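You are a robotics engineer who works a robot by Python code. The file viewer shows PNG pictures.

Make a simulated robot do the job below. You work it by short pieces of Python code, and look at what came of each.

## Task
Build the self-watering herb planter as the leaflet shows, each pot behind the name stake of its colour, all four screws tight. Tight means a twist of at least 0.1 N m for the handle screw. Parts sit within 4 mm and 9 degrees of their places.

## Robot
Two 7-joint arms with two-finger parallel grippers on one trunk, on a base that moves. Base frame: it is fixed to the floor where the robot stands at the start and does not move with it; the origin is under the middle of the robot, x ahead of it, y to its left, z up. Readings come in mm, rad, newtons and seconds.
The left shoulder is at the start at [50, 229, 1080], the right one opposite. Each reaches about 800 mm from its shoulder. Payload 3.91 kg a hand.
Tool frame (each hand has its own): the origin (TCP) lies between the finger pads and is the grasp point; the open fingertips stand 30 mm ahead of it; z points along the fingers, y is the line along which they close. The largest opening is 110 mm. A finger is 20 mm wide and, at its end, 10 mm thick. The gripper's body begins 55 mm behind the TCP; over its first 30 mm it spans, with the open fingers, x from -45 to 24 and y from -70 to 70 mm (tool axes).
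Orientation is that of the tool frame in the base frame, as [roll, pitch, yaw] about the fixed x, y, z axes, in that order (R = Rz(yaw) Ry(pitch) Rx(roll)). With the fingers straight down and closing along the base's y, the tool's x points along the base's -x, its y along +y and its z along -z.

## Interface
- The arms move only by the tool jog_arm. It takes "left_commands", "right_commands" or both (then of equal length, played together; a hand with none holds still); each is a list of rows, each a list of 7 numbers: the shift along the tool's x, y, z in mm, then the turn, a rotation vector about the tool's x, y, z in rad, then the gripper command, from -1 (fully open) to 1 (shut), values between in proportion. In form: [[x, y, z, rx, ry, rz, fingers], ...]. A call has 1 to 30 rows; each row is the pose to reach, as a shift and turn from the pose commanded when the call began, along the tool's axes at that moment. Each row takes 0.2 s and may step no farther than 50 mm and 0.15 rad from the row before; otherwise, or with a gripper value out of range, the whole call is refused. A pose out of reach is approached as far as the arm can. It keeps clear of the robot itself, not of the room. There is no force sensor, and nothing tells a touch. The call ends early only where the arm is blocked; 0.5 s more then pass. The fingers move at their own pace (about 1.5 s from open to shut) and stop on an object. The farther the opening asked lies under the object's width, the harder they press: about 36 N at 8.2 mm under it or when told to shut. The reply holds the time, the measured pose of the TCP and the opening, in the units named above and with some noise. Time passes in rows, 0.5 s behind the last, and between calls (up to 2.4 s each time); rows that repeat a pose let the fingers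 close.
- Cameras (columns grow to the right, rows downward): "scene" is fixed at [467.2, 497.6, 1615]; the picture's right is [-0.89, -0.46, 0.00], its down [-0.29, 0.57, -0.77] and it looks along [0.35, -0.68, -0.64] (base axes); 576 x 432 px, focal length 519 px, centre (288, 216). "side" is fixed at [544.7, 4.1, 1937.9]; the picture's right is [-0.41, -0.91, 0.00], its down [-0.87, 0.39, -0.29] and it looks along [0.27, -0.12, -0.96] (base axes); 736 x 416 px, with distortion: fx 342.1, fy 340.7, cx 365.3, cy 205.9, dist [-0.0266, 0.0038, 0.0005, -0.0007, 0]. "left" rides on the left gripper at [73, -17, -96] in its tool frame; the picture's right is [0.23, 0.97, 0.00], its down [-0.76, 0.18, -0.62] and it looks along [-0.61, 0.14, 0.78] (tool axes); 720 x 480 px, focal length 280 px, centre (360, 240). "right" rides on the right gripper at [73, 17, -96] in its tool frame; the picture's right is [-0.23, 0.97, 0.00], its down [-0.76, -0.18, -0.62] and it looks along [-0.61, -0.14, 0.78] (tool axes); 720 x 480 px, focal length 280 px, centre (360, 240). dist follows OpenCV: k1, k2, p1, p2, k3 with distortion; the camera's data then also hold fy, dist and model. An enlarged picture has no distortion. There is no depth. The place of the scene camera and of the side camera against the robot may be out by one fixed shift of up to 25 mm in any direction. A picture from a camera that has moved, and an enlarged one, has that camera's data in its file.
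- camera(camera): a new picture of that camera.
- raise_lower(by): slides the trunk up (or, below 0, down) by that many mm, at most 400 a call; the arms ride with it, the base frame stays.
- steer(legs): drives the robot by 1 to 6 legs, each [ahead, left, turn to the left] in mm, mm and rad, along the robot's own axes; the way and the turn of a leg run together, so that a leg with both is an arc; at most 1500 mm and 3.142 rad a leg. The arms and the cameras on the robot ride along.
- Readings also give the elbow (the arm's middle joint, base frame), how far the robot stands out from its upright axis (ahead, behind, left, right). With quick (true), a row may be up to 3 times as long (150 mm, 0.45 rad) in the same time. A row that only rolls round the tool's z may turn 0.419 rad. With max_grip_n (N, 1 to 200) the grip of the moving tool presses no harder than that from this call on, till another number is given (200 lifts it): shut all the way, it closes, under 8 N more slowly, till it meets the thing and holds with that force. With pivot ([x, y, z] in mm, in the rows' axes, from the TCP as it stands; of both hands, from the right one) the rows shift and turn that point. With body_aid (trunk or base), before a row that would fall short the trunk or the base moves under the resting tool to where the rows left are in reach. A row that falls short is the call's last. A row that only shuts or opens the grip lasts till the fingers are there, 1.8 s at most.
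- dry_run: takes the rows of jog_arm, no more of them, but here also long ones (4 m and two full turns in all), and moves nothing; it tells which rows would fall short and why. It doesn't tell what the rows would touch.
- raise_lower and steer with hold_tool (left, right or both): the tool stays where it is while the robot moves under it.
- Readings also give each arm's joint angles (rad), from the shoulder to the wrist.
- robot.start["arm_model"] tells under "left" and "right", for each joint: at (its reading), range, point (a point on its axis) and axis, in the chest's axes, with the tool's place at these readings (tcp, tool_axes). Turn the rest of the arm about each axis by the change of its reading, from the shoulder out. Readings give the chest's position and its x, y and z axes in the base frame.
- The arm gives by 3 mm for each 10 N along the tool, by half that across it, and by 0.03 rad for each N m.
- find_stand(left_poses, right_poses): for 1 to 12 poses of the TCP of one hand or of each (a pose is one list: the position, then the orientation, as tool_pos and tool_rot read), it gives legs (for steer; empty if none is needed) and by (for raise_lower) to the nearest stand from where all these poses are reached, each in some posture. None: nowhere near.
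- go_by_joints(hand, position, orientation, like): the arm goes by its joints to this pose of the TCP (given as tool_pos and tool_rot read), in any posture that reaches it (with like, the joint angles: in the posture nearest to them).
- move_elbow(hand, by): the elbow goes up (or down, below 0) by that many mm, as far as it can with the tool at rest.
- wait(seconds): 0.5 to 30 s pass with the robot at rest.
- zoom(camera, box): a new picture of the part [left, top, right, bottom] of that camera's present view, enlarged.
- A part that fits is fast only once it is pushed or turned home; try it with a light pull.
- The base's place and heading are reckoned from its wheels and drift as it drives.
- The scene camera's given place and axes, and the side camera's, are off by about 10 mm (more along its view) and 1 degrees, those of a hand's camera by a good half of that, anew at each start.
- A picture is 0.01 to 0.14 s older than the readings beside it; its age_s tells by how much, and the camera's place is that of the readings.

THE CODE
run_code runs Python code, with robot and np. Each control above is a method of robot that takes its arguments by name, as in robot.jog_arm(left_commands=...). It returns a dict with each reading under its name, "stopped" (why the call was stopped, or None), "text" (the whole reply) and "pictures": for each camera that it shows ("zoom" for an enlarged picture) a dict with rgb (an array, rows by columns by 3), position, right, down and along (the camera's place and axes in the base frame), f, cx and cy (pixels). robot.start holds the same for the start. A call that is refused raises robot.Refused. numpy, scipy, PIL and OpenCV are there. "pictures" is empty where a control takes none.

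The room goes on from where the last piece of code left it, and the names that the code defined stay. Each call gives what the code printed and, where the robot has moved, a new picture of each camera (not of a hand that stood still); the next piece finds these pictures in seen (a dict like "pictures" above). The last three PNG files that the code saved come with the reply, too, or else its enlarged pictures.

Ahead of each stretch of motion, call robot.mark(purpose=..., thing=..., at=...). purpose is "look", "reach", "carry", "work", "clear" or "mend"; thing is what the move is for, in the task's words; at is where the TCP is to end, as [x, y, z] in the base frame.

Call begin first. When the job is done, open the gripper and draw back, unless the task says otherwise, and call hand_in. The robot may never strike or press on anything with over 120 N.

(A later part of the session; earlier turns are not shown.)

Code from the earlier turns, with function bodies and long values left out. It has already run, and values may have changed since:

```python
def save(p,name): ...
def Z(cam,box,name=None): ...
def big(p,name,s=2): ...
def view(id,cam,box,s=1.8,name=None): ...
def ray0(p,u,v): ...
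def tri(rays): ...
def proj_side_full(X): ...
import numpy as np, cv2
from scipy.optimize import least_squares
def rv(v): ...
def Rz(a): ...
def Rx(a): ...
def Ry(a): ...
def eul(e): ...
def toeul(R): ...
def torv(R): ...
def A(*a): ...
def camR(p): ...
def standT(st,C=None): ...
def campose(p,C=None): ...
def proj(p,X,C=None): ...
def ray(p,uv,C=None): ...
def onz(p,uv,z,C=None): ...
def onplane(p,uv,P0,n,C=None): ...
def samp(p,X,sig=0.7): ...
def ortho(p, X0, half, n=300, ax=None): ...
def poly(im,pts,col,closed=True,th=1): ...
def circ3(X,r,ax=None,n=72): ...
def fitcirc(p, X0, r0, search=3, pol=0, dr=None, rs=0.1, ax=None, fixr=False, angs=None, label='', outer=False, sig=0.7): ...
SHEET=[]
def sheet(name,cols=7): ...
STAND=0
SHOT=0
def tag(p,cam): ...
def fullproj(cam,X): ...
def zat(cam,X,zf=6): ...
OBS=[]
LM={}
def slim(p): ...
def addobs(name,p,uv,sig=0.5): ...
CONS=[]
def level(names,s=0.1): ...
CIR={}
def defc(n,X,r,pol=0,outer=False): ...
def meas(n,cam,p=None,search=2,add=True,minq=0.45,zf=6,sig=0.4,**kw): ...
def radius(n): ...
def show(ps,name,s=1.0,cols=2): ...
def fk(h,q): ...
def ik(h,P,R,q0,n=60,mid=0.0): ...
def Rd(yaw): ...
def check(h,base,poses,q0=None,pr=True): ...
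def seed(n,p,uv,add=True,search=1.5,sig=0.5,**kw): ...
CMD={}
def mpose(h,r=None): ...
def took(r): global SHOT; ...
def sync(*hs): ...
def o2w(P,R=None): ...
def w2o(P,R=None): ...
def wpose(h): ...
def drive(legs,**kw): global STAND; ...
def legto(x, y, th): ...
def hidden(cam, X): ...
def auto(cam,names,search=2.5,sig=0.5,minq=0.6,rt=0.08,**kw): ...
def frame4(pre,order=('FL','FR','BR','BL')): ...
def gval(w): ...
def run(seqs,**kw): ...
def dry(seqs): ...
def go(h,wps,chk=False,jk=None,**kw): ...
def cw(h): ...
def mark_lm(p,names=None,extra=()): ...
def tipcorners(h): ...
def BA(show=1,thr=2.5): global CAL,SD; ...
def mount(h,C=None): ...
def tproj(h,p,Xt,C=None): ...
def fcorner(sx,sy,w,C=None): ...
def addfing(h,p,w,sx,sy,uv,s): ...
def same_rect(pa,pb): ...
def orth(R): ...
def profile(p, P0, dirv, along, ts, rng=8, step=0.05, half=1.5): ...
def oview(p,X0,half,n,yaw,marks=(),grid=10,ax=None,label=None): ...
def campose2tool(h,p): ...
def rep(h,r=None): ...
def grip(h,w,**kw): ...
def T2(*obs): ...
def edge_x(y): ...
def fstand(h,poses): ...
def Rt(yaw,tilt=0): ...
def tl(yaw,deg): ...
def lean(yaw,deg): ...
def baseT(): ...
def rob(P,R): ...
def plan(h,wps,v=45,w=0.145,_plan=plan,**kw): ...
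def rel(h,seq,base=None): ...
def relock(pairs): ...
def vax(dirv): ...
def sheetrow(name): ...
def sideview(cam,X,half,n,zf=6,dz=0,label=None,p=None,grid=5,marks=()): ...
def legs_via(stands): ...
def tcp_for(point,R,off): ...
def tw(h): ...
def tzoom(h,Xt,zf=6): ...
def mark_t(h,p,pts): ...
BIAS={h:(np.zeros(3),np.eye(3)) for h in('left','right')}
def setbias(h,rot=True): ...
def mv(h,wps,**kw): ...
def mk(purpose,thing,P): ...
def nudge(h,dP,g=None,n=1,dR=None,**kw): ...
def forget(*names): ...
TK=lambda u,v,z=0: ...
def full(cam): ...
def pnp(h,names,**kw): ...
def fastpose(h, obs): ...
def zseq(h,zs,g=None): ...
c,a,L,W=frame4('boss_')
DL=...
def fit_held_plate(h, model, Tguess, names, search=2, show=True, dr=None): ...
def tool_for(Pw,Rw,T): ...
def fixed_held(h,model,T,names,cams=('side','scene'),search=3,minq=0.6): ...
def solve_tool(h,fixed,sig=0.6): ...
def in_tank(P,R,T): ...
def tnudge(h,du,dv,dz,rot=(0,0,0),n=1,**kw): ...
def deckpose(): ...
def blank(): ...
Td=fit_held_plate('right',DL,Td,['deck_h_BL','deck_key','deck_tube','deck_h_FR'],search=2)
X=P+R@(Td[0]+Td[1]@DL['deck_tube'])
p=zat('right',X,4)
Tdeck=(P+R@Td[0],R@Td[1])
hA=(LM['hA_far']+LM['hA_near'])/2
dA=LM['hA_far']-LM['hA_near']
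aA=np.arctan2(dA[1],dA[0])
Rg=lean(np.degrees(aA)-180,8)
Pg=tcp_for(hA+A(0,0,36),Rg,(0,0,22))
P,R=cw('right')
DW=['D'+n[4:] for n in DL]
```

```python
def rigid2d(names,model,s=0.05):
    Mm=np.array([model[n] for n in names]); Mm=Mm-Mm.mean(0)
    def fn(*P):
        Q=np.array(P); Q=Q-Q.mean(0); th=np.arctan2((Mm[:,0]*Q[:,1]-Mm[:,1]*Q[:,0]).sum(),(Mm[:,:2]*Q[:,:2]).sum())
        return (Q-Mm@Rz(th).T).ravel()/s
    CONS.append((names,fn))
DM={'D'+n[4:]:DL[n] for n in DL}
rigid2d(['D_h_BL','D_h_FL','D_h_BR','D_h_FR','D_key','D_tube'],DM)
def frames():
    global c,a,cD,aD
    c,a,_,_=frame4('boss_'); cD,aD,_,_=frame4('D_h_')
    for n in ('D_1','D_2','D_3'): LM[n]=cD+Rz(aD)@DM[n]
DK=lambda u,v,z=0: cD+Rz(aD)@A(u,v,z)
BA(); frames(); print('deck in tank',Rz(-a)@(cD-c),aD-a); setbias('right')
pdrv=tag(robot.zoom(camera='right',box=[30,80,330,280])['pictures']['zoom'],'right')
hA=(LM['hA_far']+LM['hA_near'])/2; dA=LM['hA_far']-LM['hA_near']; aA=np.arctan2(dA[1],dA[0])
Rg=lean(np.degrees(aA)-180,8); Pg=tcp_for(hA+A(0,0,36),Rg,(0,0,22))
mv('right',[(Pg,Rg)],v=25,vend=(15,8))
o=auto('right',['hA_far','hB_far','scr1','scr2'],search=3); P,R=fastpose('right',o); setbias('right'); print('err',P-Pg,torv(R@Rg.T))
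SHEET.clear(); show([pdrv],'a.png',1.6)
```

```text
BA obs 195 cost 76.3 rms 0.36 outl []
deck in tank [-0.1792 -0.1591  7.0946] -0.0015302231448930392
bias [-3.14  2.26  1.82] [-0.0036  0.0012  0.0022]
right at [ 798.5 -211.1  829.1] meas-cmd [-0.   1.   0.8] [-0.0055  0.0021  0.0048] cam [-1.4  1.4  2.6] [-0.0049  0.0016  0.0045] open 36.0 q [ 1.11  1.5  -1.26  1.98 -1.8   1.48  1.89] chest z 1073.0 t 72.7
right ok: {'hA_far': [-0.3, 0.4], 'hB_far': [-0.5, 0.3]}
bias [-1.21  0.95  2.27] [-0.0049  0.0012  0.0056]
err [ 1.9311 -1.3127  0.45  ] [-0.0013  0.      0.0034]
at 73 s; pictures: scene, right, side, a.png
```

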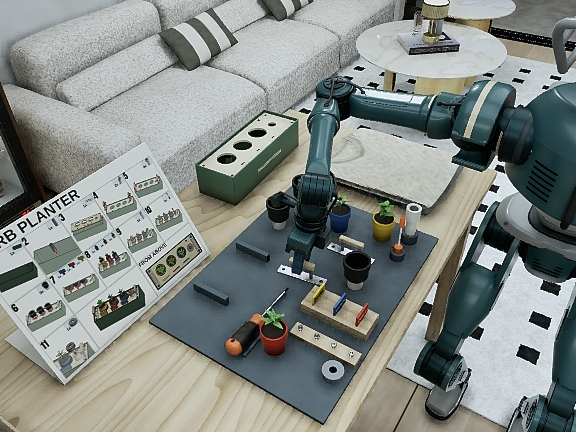

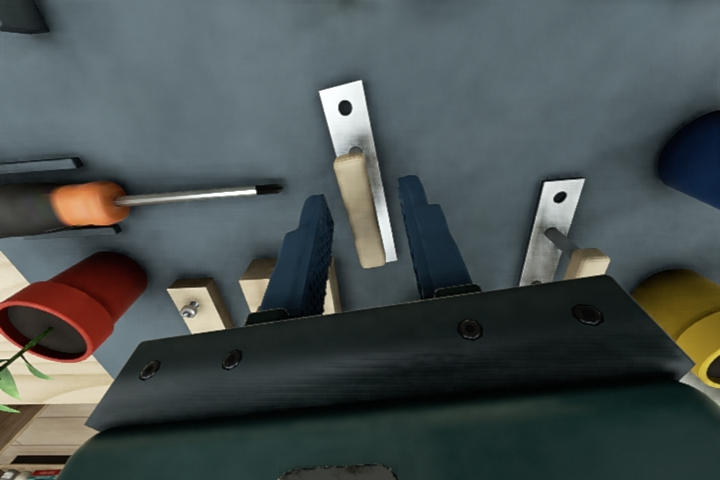

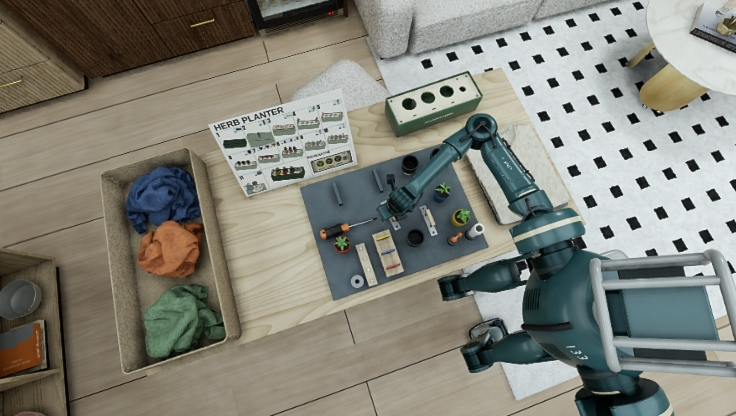

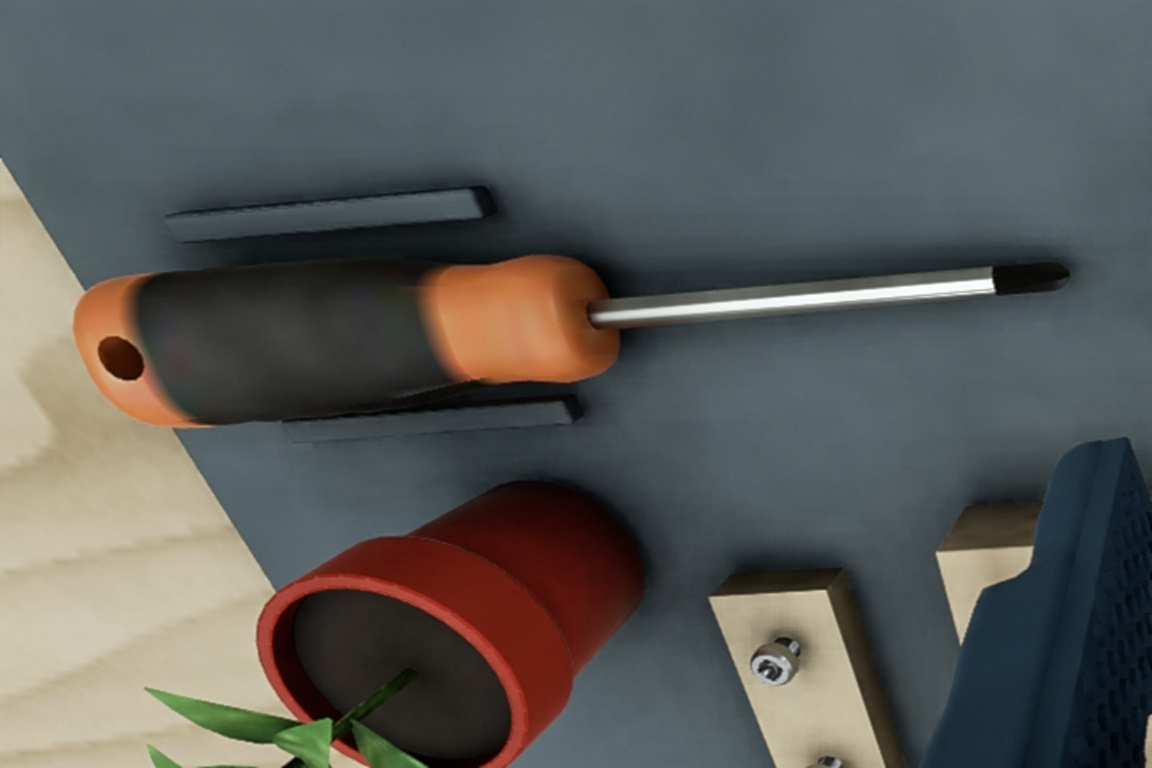

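```python
s=nudge('right',(-0.8,1.2,0),g=gval(24)); s.append((s[-1][0],s[-1][1],1.0))
run({'right':s})
HM={'far':A(0,46,0),'near':A(0,-46,0)}   # handle frame: u across, v along, origin at the plate's top centre
def held_general(h,model,T,items,prior=(3,3,3,.05,.05,.05),search=3,extra=None):
    # items: (name, cam); fits the part's pose in the tool frame from hand and fixed cameras (tool pose from tw)
    P,R=tw(h); ob=[]
    for n,cam in items:
        X=P+R@(T[0]+T[1]@model[n][0]); r0,pol,outer=model[n][1:]
        p=zat(cam,X,6 if r0<8 else 3)
        if p is None: continue
        f=fitcirc(p,X,r0,search=search,pol=pol,outer=outer,ax=(R@T[1]).T,rs=0.05,label=n+' '+cam[:2])
        if f['q']>0.6 and abs(f['r']/r0-1)<0.1: ob.append((n,p,f['uv'],f['r']/np.linalg.norm(f['c']-campose(p)[0]),cam))
        else: cv2.line(SHEET[-1],(0,0),(40,40),(255,0,0),3)
    def TT(x): return T[0]+x[:3], rv(x[3:])@T[1]
    def f(x):
        t,Q=TT(x); return np.concatenate([x/A(*prior)]+[(proj(p,P+R@(t+Q@model[n][0]))-uv)/(0.6 if cam==h else 1.0) for n,p,uv,_,cam in ob])
    s=least_squares(f,np.zeros(6)); print('held',[(o[0],o[4]) for o in ob],np.round(s.x[:3],2),np.round(s.x[3:],4),'res',np.round(s.fun[6:],1))
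    return TT(s.x)
HMOD={'far':(A(0,46,0),3.9,1,True),'near':(A(0,-46,0),3.9,1,True)}
o=auto('right',['hB_far','scr1'],search=3); P,R=fastpose('right',o)
Th=(R.T@(hA-P),R.T@Rz(aA-np.pi/2)); print(Th[0])
Th=held_general('right',HMOD,Th,[('far','right'),('far','scene'),('near','scene'),('far','side'),('near','side')],prior=(1,2,0.5,.02,.005,.02))
print(Th[0],torv(Th[1]@(R.T@Rz(aA-np.pi/2)).T))
sheet('a.png',8)
```

```text
right at [ 797.1 -211.2  830.5] meas-cmd [-0.6 -0.4  2.2] [-0.0055  0.0031  0.0048] cam [-2.8  0.9  1.3] [-0.0055  0.0044  0.0051] open 13.3 q [ 1.11  1.49 -1.26  1.98 -1.8   1.48  1.89] chest z 1073.0 t 73.4
right ok: {'hB_far': [-1.1, 0.5]}
[-5.2253 -0.8331 56.9696]
held [('far', 'scene'), ('near', 'scene'), ('near', 'side')] [ 0.07  0.48 -0.03] [ 0.      0.0001 -0.0003] res [ 0.1  0.1  0.1  0.  -0.2 -0.2]
[-5.1551 -0.3512 56.9381] [ 0.      0.0001 -0.0003]
at 73 s; pictures: scene, right, side, a.png
```

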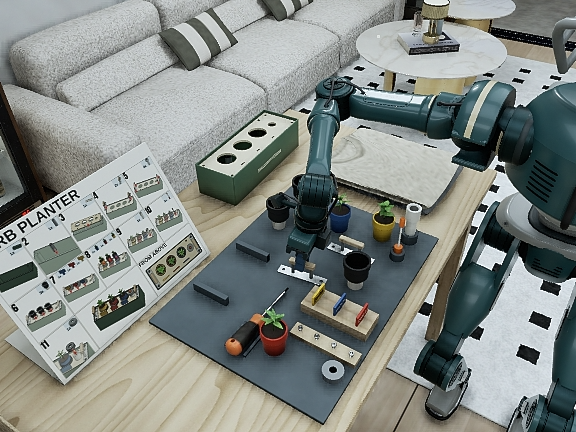

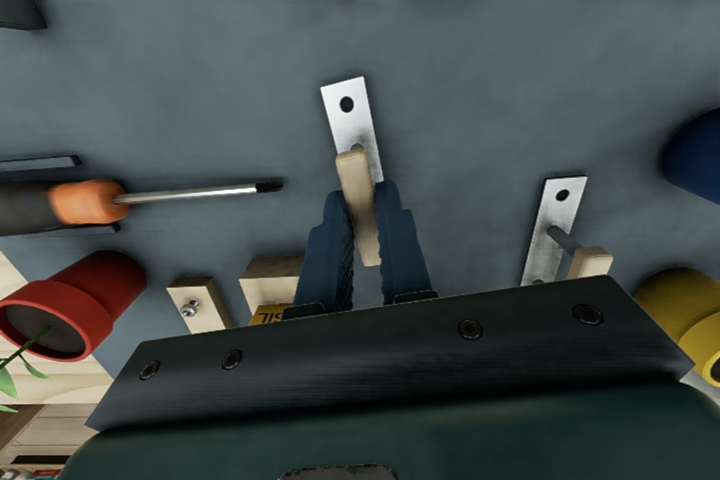

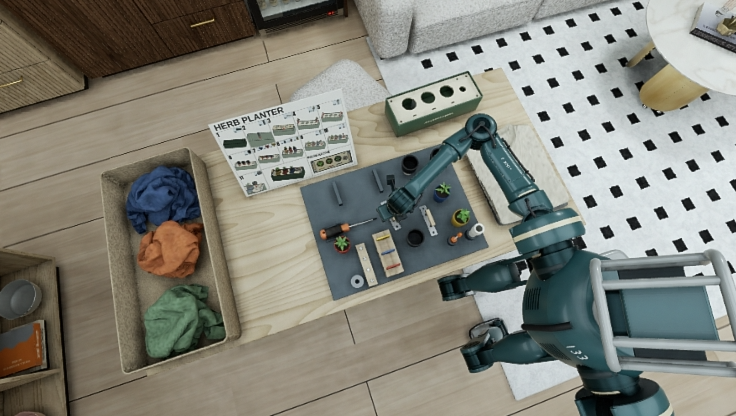

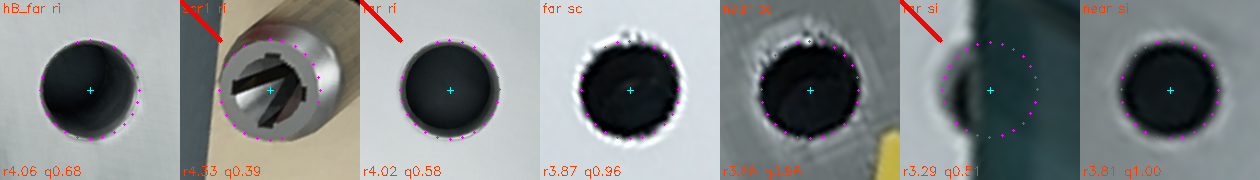

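```python
forget('hA_far','hA_near')
HMOD={'far':(A(0,46,0),3.8,1,False),'near':(A(0,-46,0),3.8,1,False)}
for k in ('hB_far','hB_near'): CIR[k].update(r=3.8,outer=False)
Th=held_general('right',HMOD,Th,[('far','right'),('far','scene'),('near','scene'),('near','side')],prior=(1,1,0.5,.01,.005,.01),search=1)
SHEET.clear()
MB=(A(-1.2,0.6,2.0),rv([-0.0025,0,0.002])); BIAS['right']=MB
P,R=tw('right'); Pt,Rp=tool_for(DK(-153,0,15),Rz(aD),Th)
mk('carry','handle',Pt-A(0,0,12))
r=mv('right',[(P+A(0,0,120),R),(Pt+A(-30,10,45),Rp),(Pt+A(0,0,20),Rp),(Pt,Rp)],chk=True,blend=60,vend=(15,8))
def loc_hand(h,names,search=2.5,big=True):
    small=[n for n in names if CIR[n]['r']<20]; bigs=[n for n in names if CIR[n]['r']>=20]
    o=auto(h,small,search=search) if small else {}
    if o: fastpose(h,o)
    if bigs: auto(h,bigs,search=0,dr=1.2 if o else 2.5,minq=0.55)
    return fastpose(h,None)
def part_pose(h,model,T,items,search=2):
    # joint fit of this shot's tool pose to static landmarks and to the held part seen by the fixed cameras
    P,R=tw(h); fx=[]
    for n,cam in items:
        Xt=T[0]+T[1]@model[n][0]; X=P+R@Xt; r0,pol,outer=model[n][1:]; p=zat(cam,X,6)
        f=fitcirc(p,X,r0,search=search,pol=pol,outer=outer,ax=(R@T[1]).T,rs=0.05,label=n+' '+cam[:2])
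        if f['q']>0.7 and abs(f['r']/r0-1)<0.1: fx.append((p,f['uv'],Xt,n))
        else: cv2.line(SHEET[-1],(0,0),(40,40),(255,0,0),3)
    return solve_tool(h,fx,sig=0.8)
def in_deck(P,R,T): return Rz(-aD)@(P+R@T[0]-cD), torv(Rz(-aD)@R@T[1])
P,R=loc_hand('right',['D_1','D_2','D_h_BL','D_h_FL']); print(*in_deck(P,R,Th))
Th=held_general('right',HMOD,Th,[('far','right')],prior=(0.5,0.5,0.2,.003,.003,.003),search=1)
P,R=part_pose('right',HMOD,Th,[('far','scene'),('near','scene'),('far','side'),('near','side')]); print(*in_deck(P,R,Th)); setbias('right')
sheet('a.png',8)
```

```text
held [('far', 'right'), ('far', 'scene'), ('near', 'scene'), ('near', 'side')] [-0.15  0.11 -0.02] [-0.0003 -0.0004  0.0024] res [-0.1 -0.1  0.7 -0.2  0.5  0.1 -0.1 -0. ]
dry: every row is in reach
right at [1127.4 -381.4  919.7] meas-cmd [0.2 2.4 1.1] [-0.0013  0.0013  0.0036] cam [-1.1  2.3  0.5] [-0.0029  0.0019  0.0015] open 13.2 q [ 1.23  1.66 -1.14  0.87 -1.69  1.55  0.69] chest z 1072.5 t 76.8
right ok: {'D_h_BL': [-0.7, 2.6]}
right ok: {'D_1': [0.2, -2.2], 'D_2': [0.1, -1.8]}
[-152.8569    0.4417   10.7321] [-0.0019 -0.0045 -0.0054]
held [('far', 'right')] [-0.1  -0.08 -0.  ] [ 0.      0.     -0.0001] res [ 0. -0.]
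solve_tool [ 0.8 -2.5 -2.7 -0.8  0.9 -4.6] res [  6.   -2.  -12.5   6.6   1.7  -2.4   4.1   3.    1.6   4.4   0.9   1.1]
[-152.9456    0.4498   11.4087] [-0.0028 -0.0016 -0.0059]
bias [-0.49  0.53 -1.58] [-0.0039  0.0029 -0.004 ]
at 77 s; pictures: scene, right, side, a.png
```

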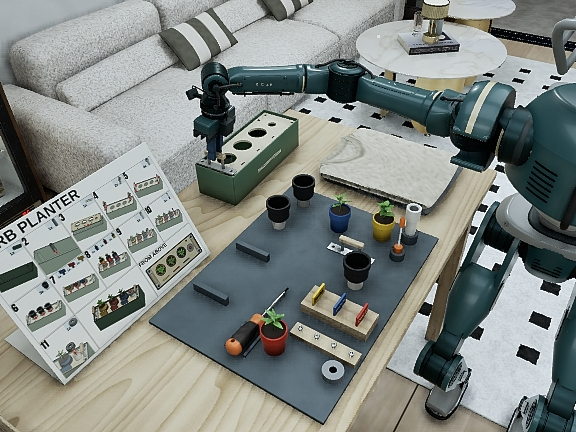

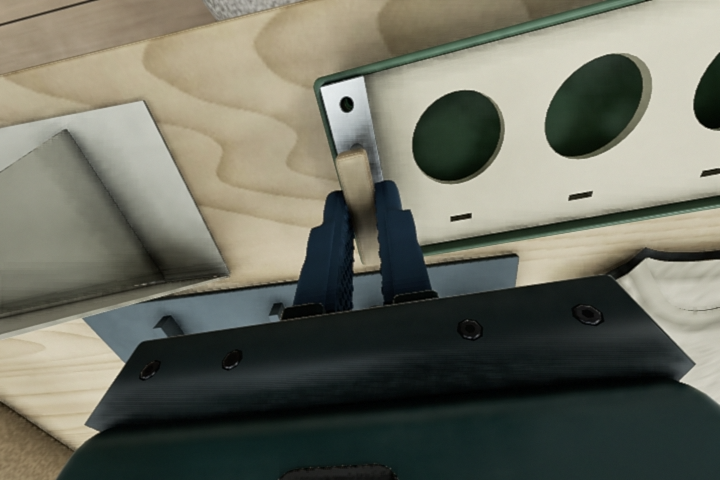

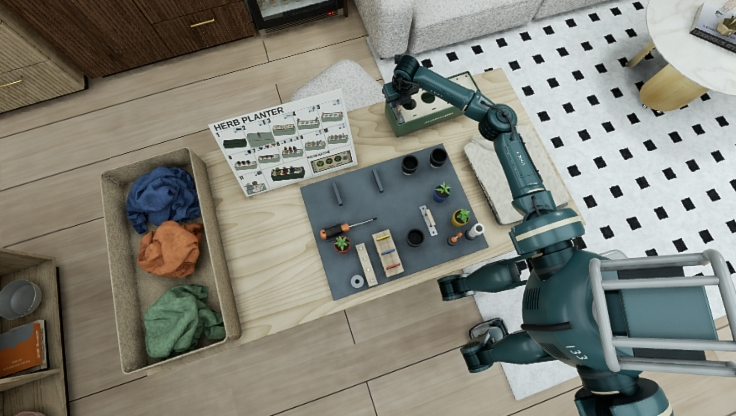

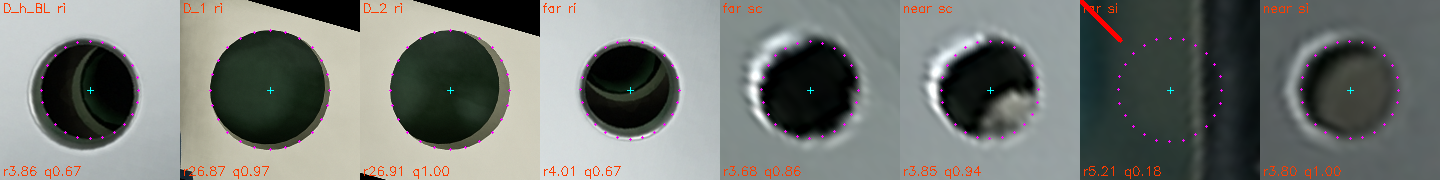

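```python
def dropobs(n,shot=None):
    OBS[:]=[o for o in OBS if not(o['n']==n and (shot is None or o['p']['shot']==shot) and (shot is None or o['p']['cam'] in('left','right')))]
dropobs('D_h_BL','r%d'%SHOT)
for n in ('D_1','D_2','D_3'): rigid2d(['D_h_BL','D_h_FL','D_h_BR','D_h_FR',n],DM)
P,R=fastpose('right',None); print(*in_deck(P,R,Th))
P,R=part_pose('right',HMOD,Th,[('far','scene'),('near','scene'),('near','side')]); print(*in_deck(P,R,Th)); setbias('right')
SHEET.clear()
X=DK(-153,46,0); oview(zat('right',X,4),X,16,360,aD,grid=2,marks=[X,circ3(X,3.95)],label='deck plane'); sheet('a.png')
```

```text
[-154.6426    0.5196   14.2491] [-0.0015 -0.0008  0.0001]
solve_tool [ 0.7 -0.2  0.6 -0.5 -0.1  1. ] res [-0.9  0.   0.6 -0.3  0.1 -0.5 -0.8  0.3 -1.  -0.7]
[-154.511     0.3727   13.9529] [-0.0015 -0.0012  0.0008]
bias [-0.56  2.07  0.97] [-0.0036  0.0016  0.0027]
at 77 s; pictures: a.png
```

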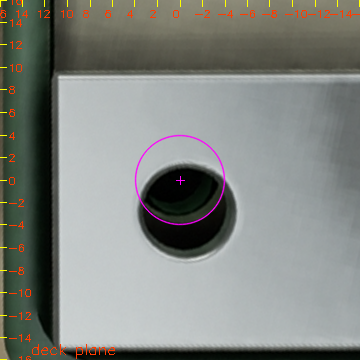

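```python
tnudge('right',1.1,-0.3,-9.5,n=3)
P,R=loc_hand('right',['D_1','D_2']); P,R=part_pose('right',HMOD,Th,[('far','scene'),('near','scene'),('near','side')]); print(*in_deck(P,R,Th)); setbias('right')
SHEET.clear()
X=DK(-153,46,0); oview(zat('right',X,6),X,8,360,aD,grid=2,marks=[X,circ3(X,3.95)],label='deck plane'); sheet('a.png')
```

```text
right at [1126.4 -384.3  909.6] meas-cmd [-0.5  0.5  0.5] [-0.0013  0.0013  0.0036] cam [-0.5  0.7  0.5] [-0.0019  0.0007  0.002 ] open 13.2 q [ 1.21  1.68 -1.18  0.89 -1.65  1.52  0.7 ] chest z 1072.5 t 77.7
right ok: {'D_1': [0.9, -0.9], 'D_2': [0.9, -0.6]}
solve_tool [-0.9  1.2  0.2 -0.4  0.3  0.6] res [-1.1 -0.   0.7 -0.  -0.3 -0.7 -0.8 -0.  -0.7 -0.3]
[-152.9417   -0.6274    4.1812] [-0.001   0.0001  0.0008]
bias [-1.32  1.57  0.69] [-0.0023  0.001   0.0027]
at 78 s; pictures: scene, right, side, a.png
```

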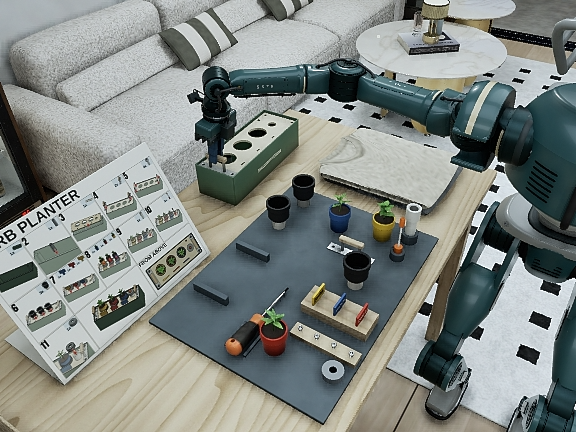

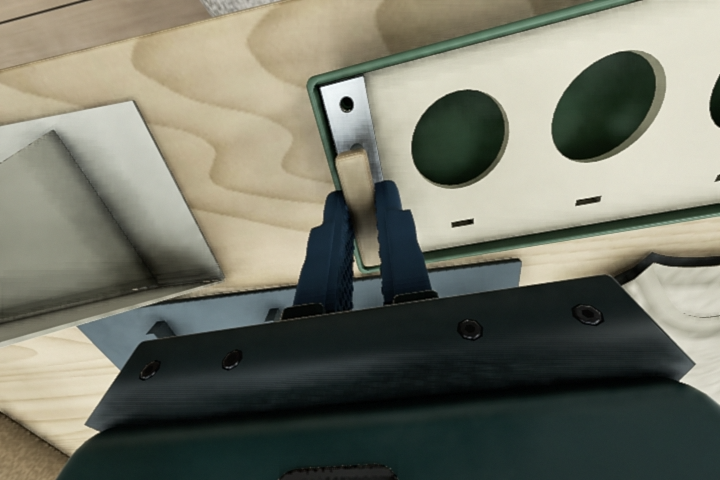

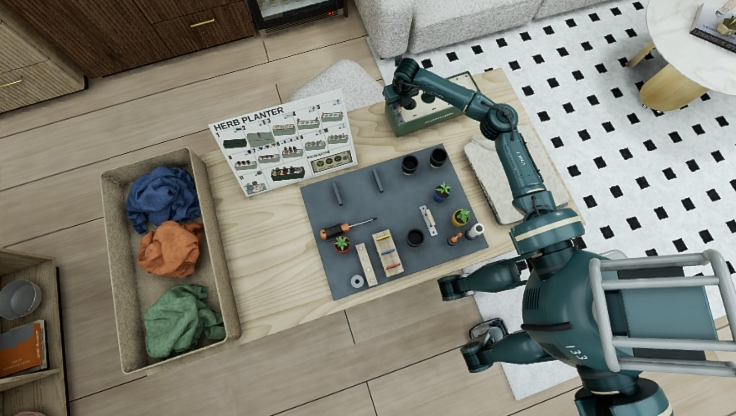

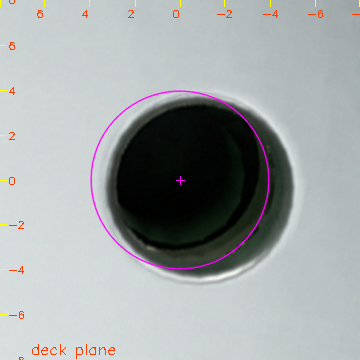

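```python
tnudge('right',0,0.6,-1.8,n=1)
P,R=loc_hand('right',['D_1','D_2']); P,R=part_pose('right',HMOD,Th,[('far','scene'),('near','scene'),('near','side')]); print(*in_deck(P,R,Th)); setbias('right')
SHEET.clear()
X=DK(-153,46,0); oview(zat('right',X,6),X,8,360,aD,grid=2,marks=[X,circ3(X,3.95)],label='deck plane'); sheet('a.png')
```

```text
right at [1126.4 -384.5  909.4] meas-cmd [-1.1  0.4  2.1] [-0.0044 -0.0005  0.0001] cam [-1.6  2.4  2.3] [-0.0022 -0.0018  0.0015] open 13.2 q [ 1.2   1.68 -1.18  0.89 -1.65  1.51  0.7 ] chest z 1072.6 t 78.1
right ok: {'D_1': [0.4, 1.0], 'D_2': [0.4, 1.2]}
solve_tool [-0.6 -1.1  0.  -0.6  0.3  0.8] res [-0.7 -0.1  0.4 -0.  -0.4 -0.8 -0.9  0.5 -1.   0.1]
[-152.7061   -0.5956    4.0578] [ 0.0016 -0.0003  0.0006]
bias [-2.04  1.39  2.36] [-0.0029 -0.0015  0.0024]
at 78 s; pictures: scene, side, a.png
```

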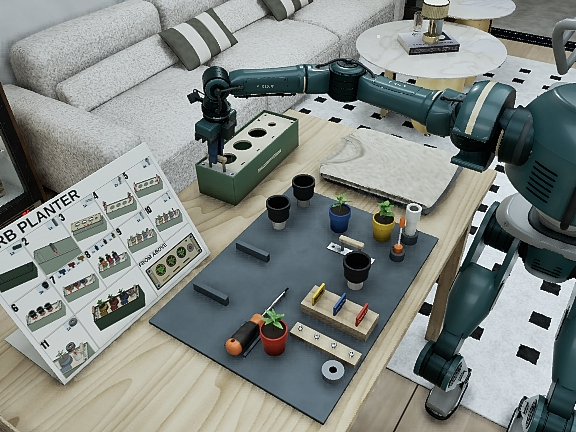

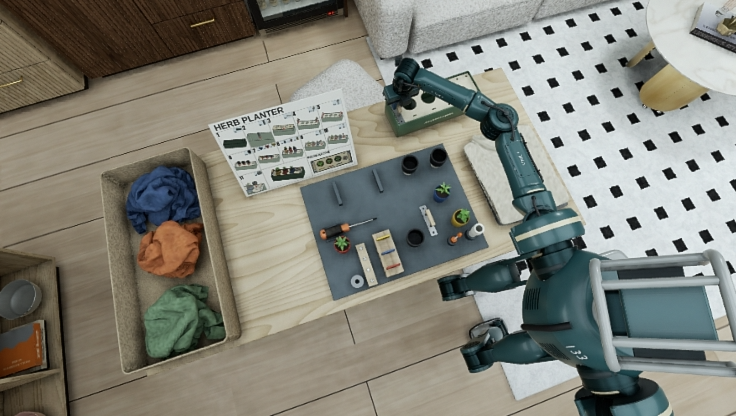

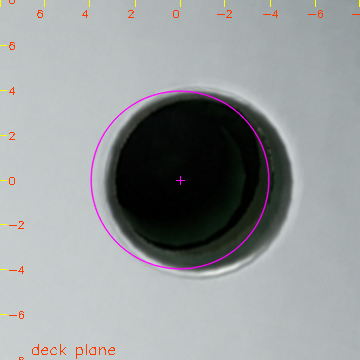

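```python
P,R=cw('right'); mk('clear','handle',P+A(0,0,60))
grip('right',32)
hB=(LM['hB_far']+LM['hB_near'])/2; dB=LM['hB_far']-LM['hB_near']; aB=np.arctan2(dB[1],dB[0])
Rg=lean(np.degrees(aB)-180,8); Pg=tcp_for(hB+A(0,0,36),Rg,(0,0,22)); BIAS['right']=MB
mk('reach','handle',Pg)
r=mv('right',[(cw('right')[0]+A(0,0,55),None),(Pg+A(40,0,130),Rg),(Pg+A(0,0,45),Rg)],chk=True,blend=45)
P,R=loc_hand('right',['hB_far','hB_near','scr1'],search=3.5); setbias('right')
for k,(u,v) in (('BL',(-153,46)),('FL',(-153,-46))): defc('H_'+k,DK(u,v,4),3.8,1,False)
o=auto('side',['H_BL','H_FL'],search=1.5,sig=0.5); o=auto('scene',['H_BL','H_FL'],search=1.5,sig=0.7)
sheet('a.png',8)
```

```text
right at [1126.8 -383.9  908.2] meas-cmd [-0.7  1.   0.9] [-0.0025 -0.0006  0.0024] cam [-2.2  1.6  0.2] [-0.0033 -0.0018  0.0017] open 32.2 q [ 1.2   1.68 -1.18  0.89 -1.64  1.51  0.71] chest z 1072.5 t 78.9
dry: every row is in reach
right at [ 723.5 -325.9  873.2] meas-cmd [-1.9 -3.2  0.1] [-0.0001  0.0017 -0.0011] cam [-3.6 -2.8  0.4] [ 0.0004  0.0013 -0.0009] open 32.2 q [ 1.25  1.8  -1.34  2.5  -1.7   1.55  2.23] chest z 1073.0 t 82.2
right ok: {'hB_far': [-0.2, -0.4], 'scr1': [0.1, 0.0]}
bias [-3.49 -2.42  0.12] [0.0005 0.0011 0.0003]
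side ok: {'H_BL': [-1.1, -0.3], 'H_FL': [-0.9, -0.7]}
scene ok: {'H_BL': [-1.0, -0.1], 'H_FL': [-1.0, -0.4]}
at 82 s; pictures: scene, right, side, a.png
```

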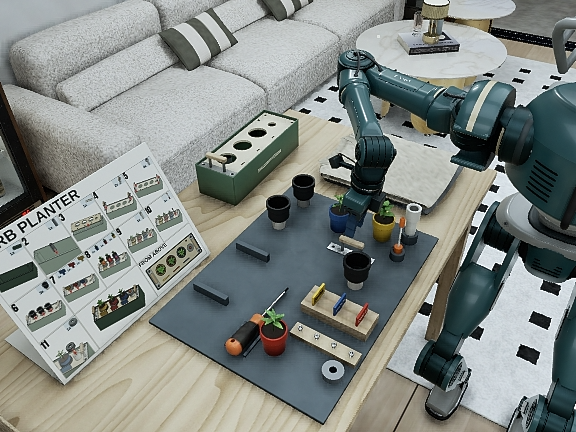

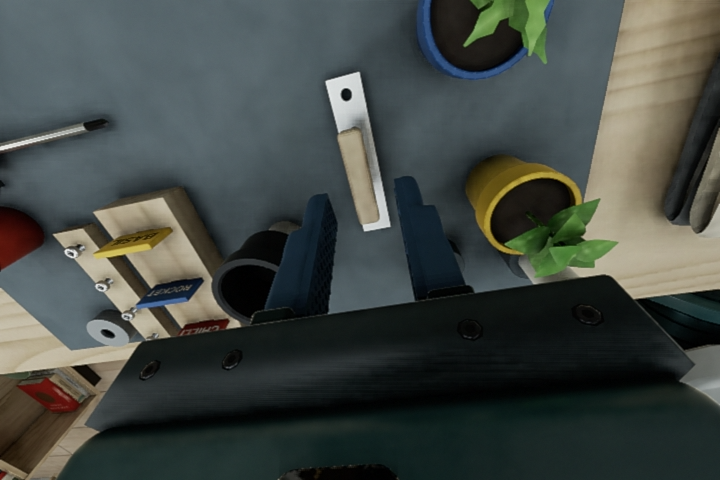

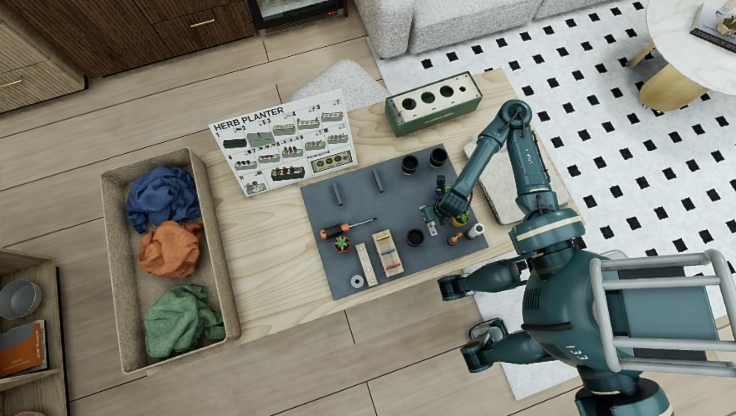

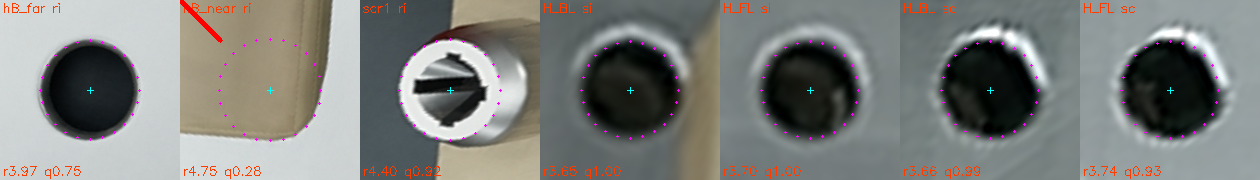

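```python
BIAS['right']=(A(-2.5,-1.2,1.2),np.eye(3))
mv('right',[(Pg,Rg)],v=22,vend=(15,8))
P,R=loc_hand('right',['hB_far','scr1'],search=3.5); setbias('right'); e=P-Pg; print('err',e,torv(R@Rg.T))
s=nudge('right',(-0.3*e[0],-0.8*e[1],0),g=gval(24)); s.append((s[-1][0],s[-1][1],1.0))
run({'right':s})
forget('hB_far','hB_near')
P,R=loc_hand('right',['scr1','cap'],search=3)
Th=(R.T@(hB-P),R.T@Rz(aB-np.pi/2)); print(Th[0])
Th=held_general('right',HMOD,Th,[('far','right'),('far','scene'),('near','scene'),('far','side'),('near','side')],prior=(1,2,0.5,.01,.005,.01),search=2.5)
print(Th[0],torv(Th[1]@(R.T@Rz(aB-np.pi/2)).T))
sheet('a.png',8)
```

```text
right at [ 727.4 -322.4  826.1] meas-cmd [ 0.7 -1.5 -2.8] [ 0.0024  0.0016 -0.0031] cam [-1.4 -1.3 -1.2] [ 0.0015  0.003  -0.0021] open 32.2 q [ 1.15  1.76 -1.45  2.46 -1.86  1.42  2.26] chest z 1073.0 t 83.4
right ok: {'hB_far': [-0.1, -0.8], 'scr1': [0.3, -2.0]}
bias [-1.29 -0.56 -0.74] [ 0.002   0.003  -0.0015]
err [ 1.2111  0.6355 -1.9406] [ 0.002   0.003  -0.0015]
right at [ 726.2 -322.9  828.8] meas-cmd [-0.2 -1.5 -0.1] [ 0.0024  0.0016 -0.0031] cam [-1.6  0.   0.7] [ 0.002   0.0006 -0.0033] open 13.0 q [ 1.16  1.76 -1.44  2.46 -1.85  1.42  2.26] chest z 1073.0 t 84.4
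right ok: {'scr1': [0.2, 1.4]}
[-4.9963  0.4814 56.7343]
held [('far', 'right'), ('far', 'scene'), ('far', 'side'), ('near', 'side')] [-0.31 -0.29 -0.14] [-0.0001  0.0006  0.0006] res [-0.1 -0.2  0.9  0.   0.1  0.7  0.1  0.1]
[-5.3061  0.1925 56.5905] [-0.0001  0.0006  0.0006]
at 84 s; pictures: scene, right, side, a.png
```

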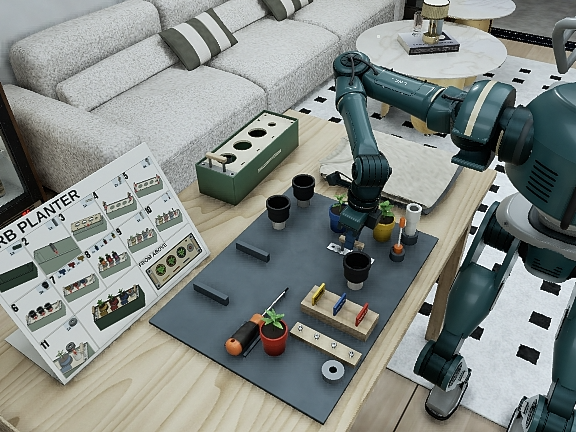

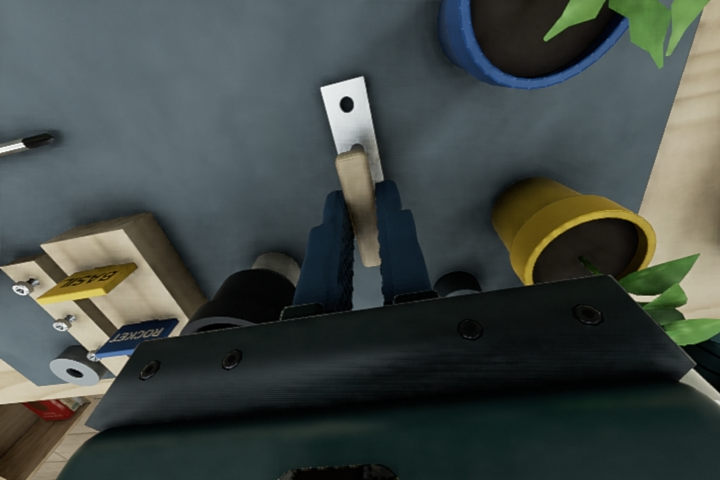

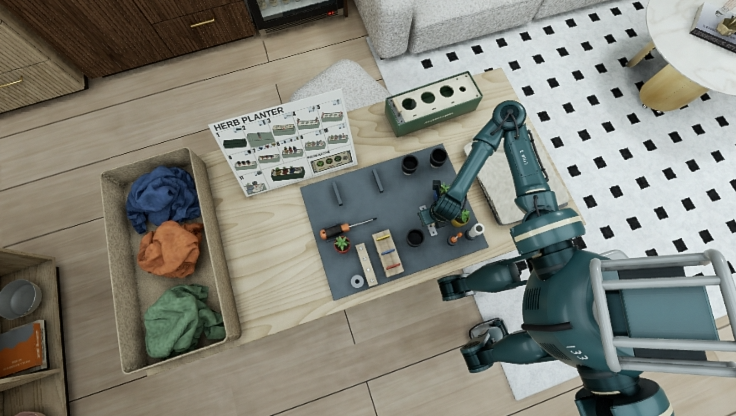

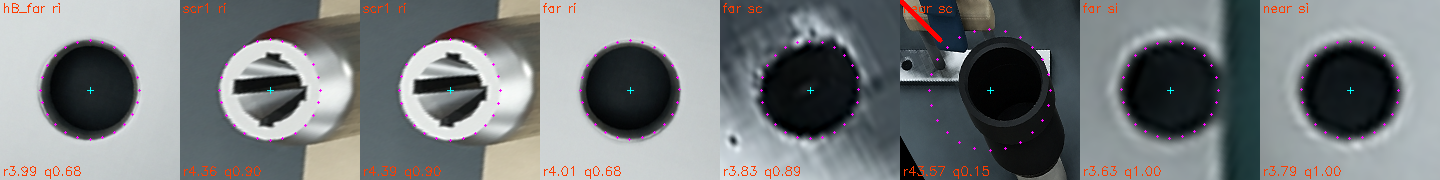

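```python
BIAS['right']=(A(-1.1,0.3,1.3),rv([-0.002,0,0.002]))
Pc,Rc=cw('right'); Pt,Rp=tool_for(DK(153,0,15),Rz(aD),Th)
mk('carry','handle',Pt-A(0,0,11))
r=mv('right',[(P+A(0,0,20),R),(P+A(25,5,125),R),(Pt+A(-30,25,45),Rp),(Pt+A(0,0,20),Rp),(Pt,Rp)],chk=True,blend=50,vend=(15,8))
P,R=loc_hand('right',['D_tube','D_3','D_2']); print(*in_deck(P,R,Th))
Th=held_general('right',HMOD,Th,[('far','right')],prior=(0.5,0.5,0.2,.003,.003,.003),search=1)
P,R=part_pose('right',HMOD,Th,[('far','scene'),('near','scene'),('far','side'),('near','side')]); print(*in_deck(P,R,Th)); setbias('right')
sheet('a.png',8)
```

```text
dry: every row is in reach
right at [1111.4 -688.8  920.1] meas-cmd [ 0.5 -0.   1.1] [-0.0036 -0.0024  0.0025] cam [-2.9  0.7  1.8] [-0.0025 -0.0039  0.0012] open 13.0 q [ 1.5   2.2  -1.44  0.85 -1.61  1.51  0.15] chest z 1069.6 t 88.5
right ok: {'D_tube': [-1.1, 0.1]}
right ok: {'D_3': [0.0, -0.1], 'D_2': [0.1, -0.3]}
[152.6745  -0.4606  15.4567] [ 0.0045  0.0001 -0.0001]
held [('far', 'right')] [0.06 0.01 0.  ] [-0. -0.  0.] res [0. 0.]
solve_tool [ 1.2 -0.2 -0.2  0.4 -0.5  0.4] res [ 0.  -0.5 -0.5 -0.   0.1  0.5 -0.6  0.  -0.2  0.2 -0.8 -0.5 -0.2 -0.6]
[152.6703  -0.4482  15.3868] [ 0.0046  0.0004 -0.0003]
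bias [-1.85  0.66  1.67] [-0.0019 -0.0046  0.0017]
at 88 s; pictures: scene, right, side, a.png
```

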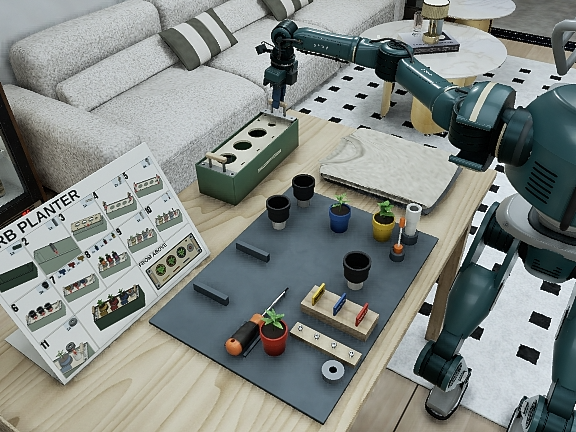

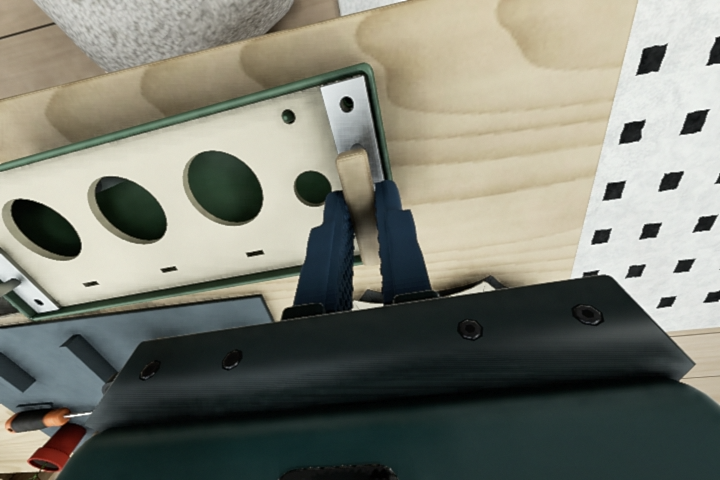

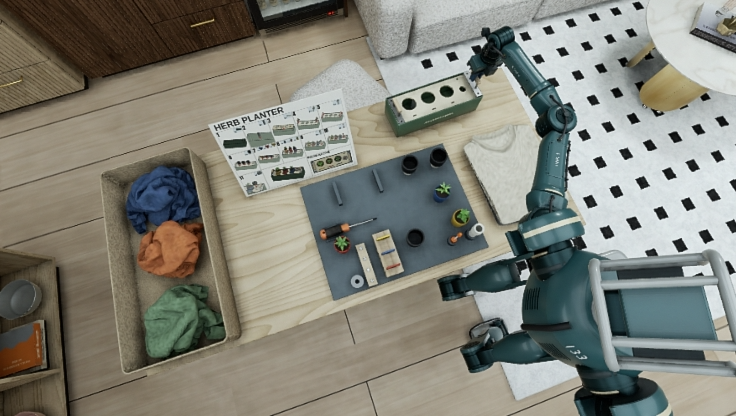

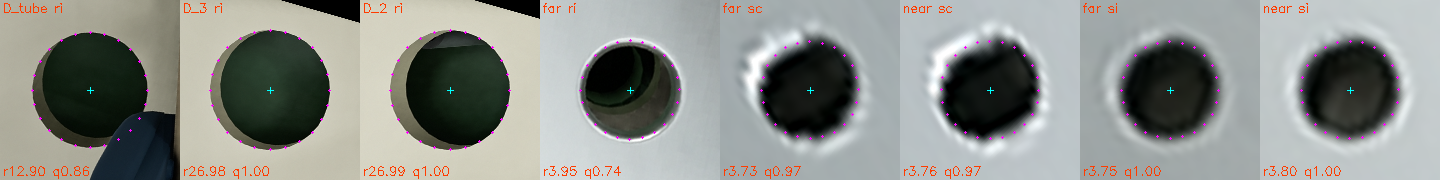

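```python
tnudge('right',0.4,0.7,-10.8,n=4)
P,R=loc_hand('right',['D_tube','D_3','D_2']); P,R=part_pose('right',HMOD,Th,[('far','scene'),('near','scene'),('far','side'),('near','side')]); print(*in_deck(P,R,Th)); setbias('right')
SHEET.clear()
X=DK(153,46,0); oview(zat('right',X,6),X,8,360,aD,grid=2,marks=[X,circ3(X,3.95)],label='deck plane'); sheet('a.png')
```

```text
right at [1111.5 -688.8  914.1] meas-cmd [-0.1  0.4  5.9] [-0.0028 -0.0155  0.0018] cam [-1.4  1.   6.2] [-0.0032 -0.0168  0.0026] open 13.2 q [ 1.54  2.2  -1.45  0.86 -1.64  1.5   0.15] chest z 1068.8 t 89.5
right ok: {'D_tube': [-0.1, -0.1]}
right ok: {'D_3': [0.0, 0.1], 'D_2': [0.0, 0.2]}
solve_tool [-0.1  0.4  0.2 -1.3 -1.4  0.5] res [-0.   0.7  1.   0.3  0.5 -0.1  2.9  5.6  3.8 -5.5 -0.6  5.   3.3 -1.2]
[152.6423   1.5324   9.2294] [ 0.0188 -0.0011  0.0013]
bias [-1.35  1.14  6.26] [-0.0041 -0.0187  0.0033]
at 90 s; pictures: scene, right, side, a.png
```

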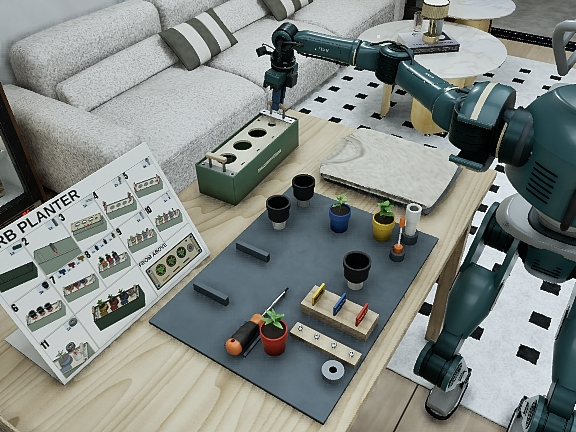

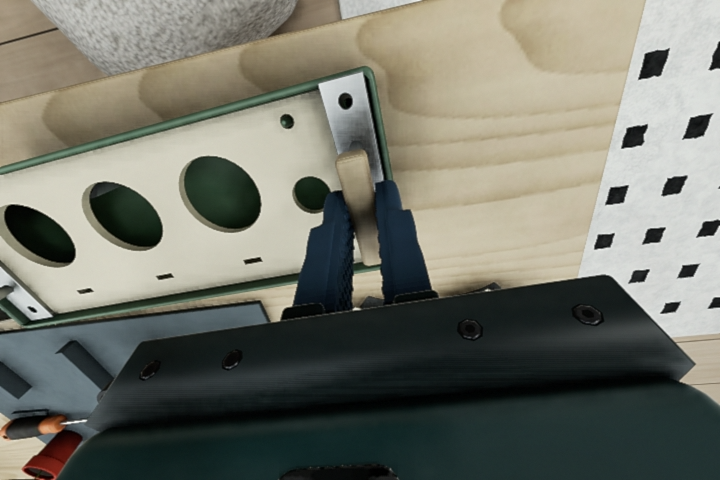

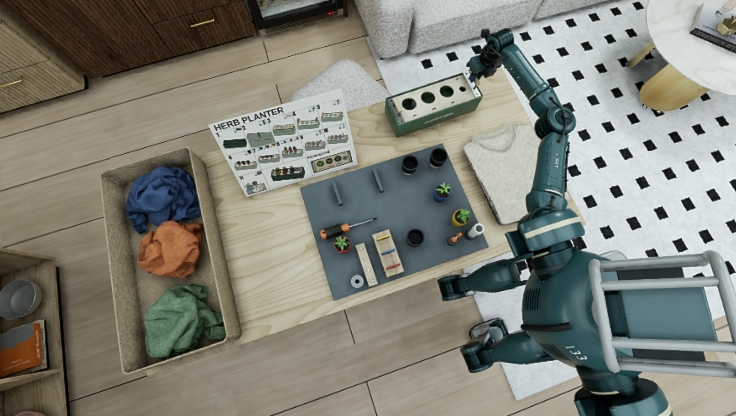

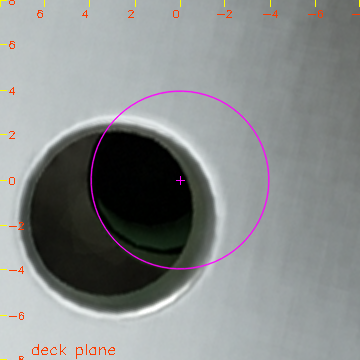

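```python
mk('mend','handle',Pt-A(0,0,11))
P,R=CMD['right']; Rs=standT(STAND)[0]; vv=Rs.T@Rz(a)@A(0,1,0)
run({'right':[(P+A(0,0,3)-0.8*vv,R,1.0),(P+A(0,0,3.5)-2.5*vv,R,1.0)]})
P,R=loc_hand('right',['D_tube','D_3','D_2']); setbias('right'); SHEET.clear()
Th=held_general('right',HMOD,Th,[('far','right'),('far','scene'),('near','scene'),('far','side'),('near','side')],prior=(3,0.3,2,.003,.06,.003),search=4)
print(*in_deck(P,R,Th))
X=P+R@(Th[0]+Th[1]@A(0,56,0)); oview(zat('right',X,3),X,15,360,aD,grid=2,marks=[X],label='plate end',ax=(R@Th[1]).T); sheetrow('a.png')
```

```text
right at [1109.2 -688.7  913.2] meas-cmd [0.1 0.4 1.5] [-0.002  -0.0066  0.0048] cam [-0.9 -0.6  2. ] [-0.0026 -0.0042  0.0029] open 13.0 q [ 1.54  2.2  -1.45  0.86 -1.64  1.51  0.15] chest z 1069.3 t 90.4
right ok: {'D_tube': [-0.5, -0.6]}
right ok: {'D_3': [-0.0, -0.3], 'D_2': [0.0, -0.6]}
bias [-0.31 -0.21  2.64] [-0.0019 -0.0045  0.0032]
held [('far', 'right'), ('far', 'scene'), ('near', 'scene'), ('far', 'side'), ('near', 'side')] [ 2.03 -0.01  0.2 ] [ 0.      0.0607 -0.0002] res [ 0.1  0.1 -0.2  0.1  0.1  0.  -0.8 -0.3 -0.3 -0.4]
[153.8473   1.36     9.1468] [0.0652 0.0002 0.0012]
at 90 s; pictures: scene, side, a.png
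```

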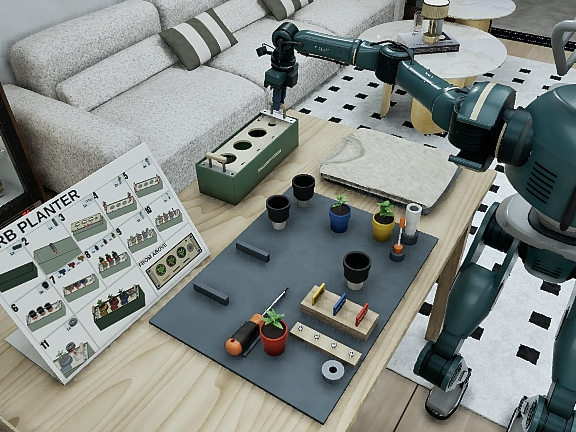

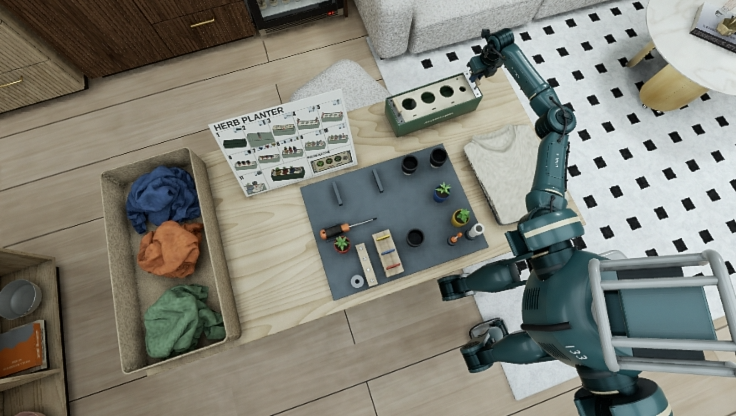

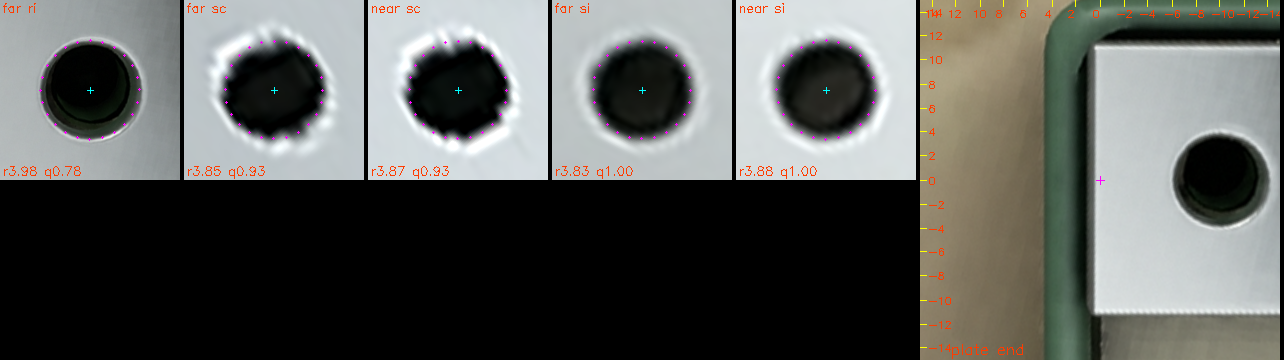

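```python
P1,R1=tool_for(DK(153.2,-0.5,8.9),Rz(aD)@Rx(0.06),Th); P2,R2=tool_for(DK(153.1,-0.2,4.8),Rz(aD),Th)
BIAS['right']=(A(-0.6,0,2.3),rv([-0.002,-0.003,0.003]))
mv('right',[(P1,R1),(P2,R2)],v=3,w=0.02,blend=0)
P,R=loc_hand('right',['D_tube','D_3','D_2']); setbias('right'); SHEET.clear()
Th=held_general('right',HMOD,Th,[('far','right'),('far','scene'),('near','scene'),('far','side'),('near','side')],prior=(1,0.3,1,.003,.02,.003),search=3)
print(*in_deck(P,R,Th))
X=P+R@(Th[0]+Th[1]@A(0,50,0)); oview(zat('right',X,3),X,15,360,aD,grid=2,marks=[X],label='plate end',ax=(R@Th[1]).T); sheetrow('a.png')
```

```text
right at [1111.3 -687.6  909.8] meas-cmd [-0.2  1.1  1.9] [-0.0037 -0.0051 -0.0004] cam [-0.7  1.6  1.7] [-0.0023 -0.0041 -0.0039] open 13.0 q [ 1.52  2.13 -1.46  0.74 -1.61  1.56  0.1 ] chest z 1069.4 t 91.5
right ok: {'D_tube': [0.3, 0.4]}
right ok: {'D_3': [0.1, 0.0], 'D_2': [0.2, 0.1]}
bias [-1.09  1.24  1.47] [-0.002  -0.0041 -0.0028]
held [('far', 'right'), ('far', 'scene'), ('near', 'scene'), ('far', 'side'), ('near', 'side')] [-0.06  0.04  0.08] [ 0.      0.0003 -0.0005] res [ 0.1  0.1 -0.7 -0.  -0.1  0.  -0.8 -0.2 -0.6 -0.4]
[151.9315  -0.7442   3.8894] [ 0.0014  0.0001 -0.0054]
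at 91 s; pictures: scene, right, side, a.png
```

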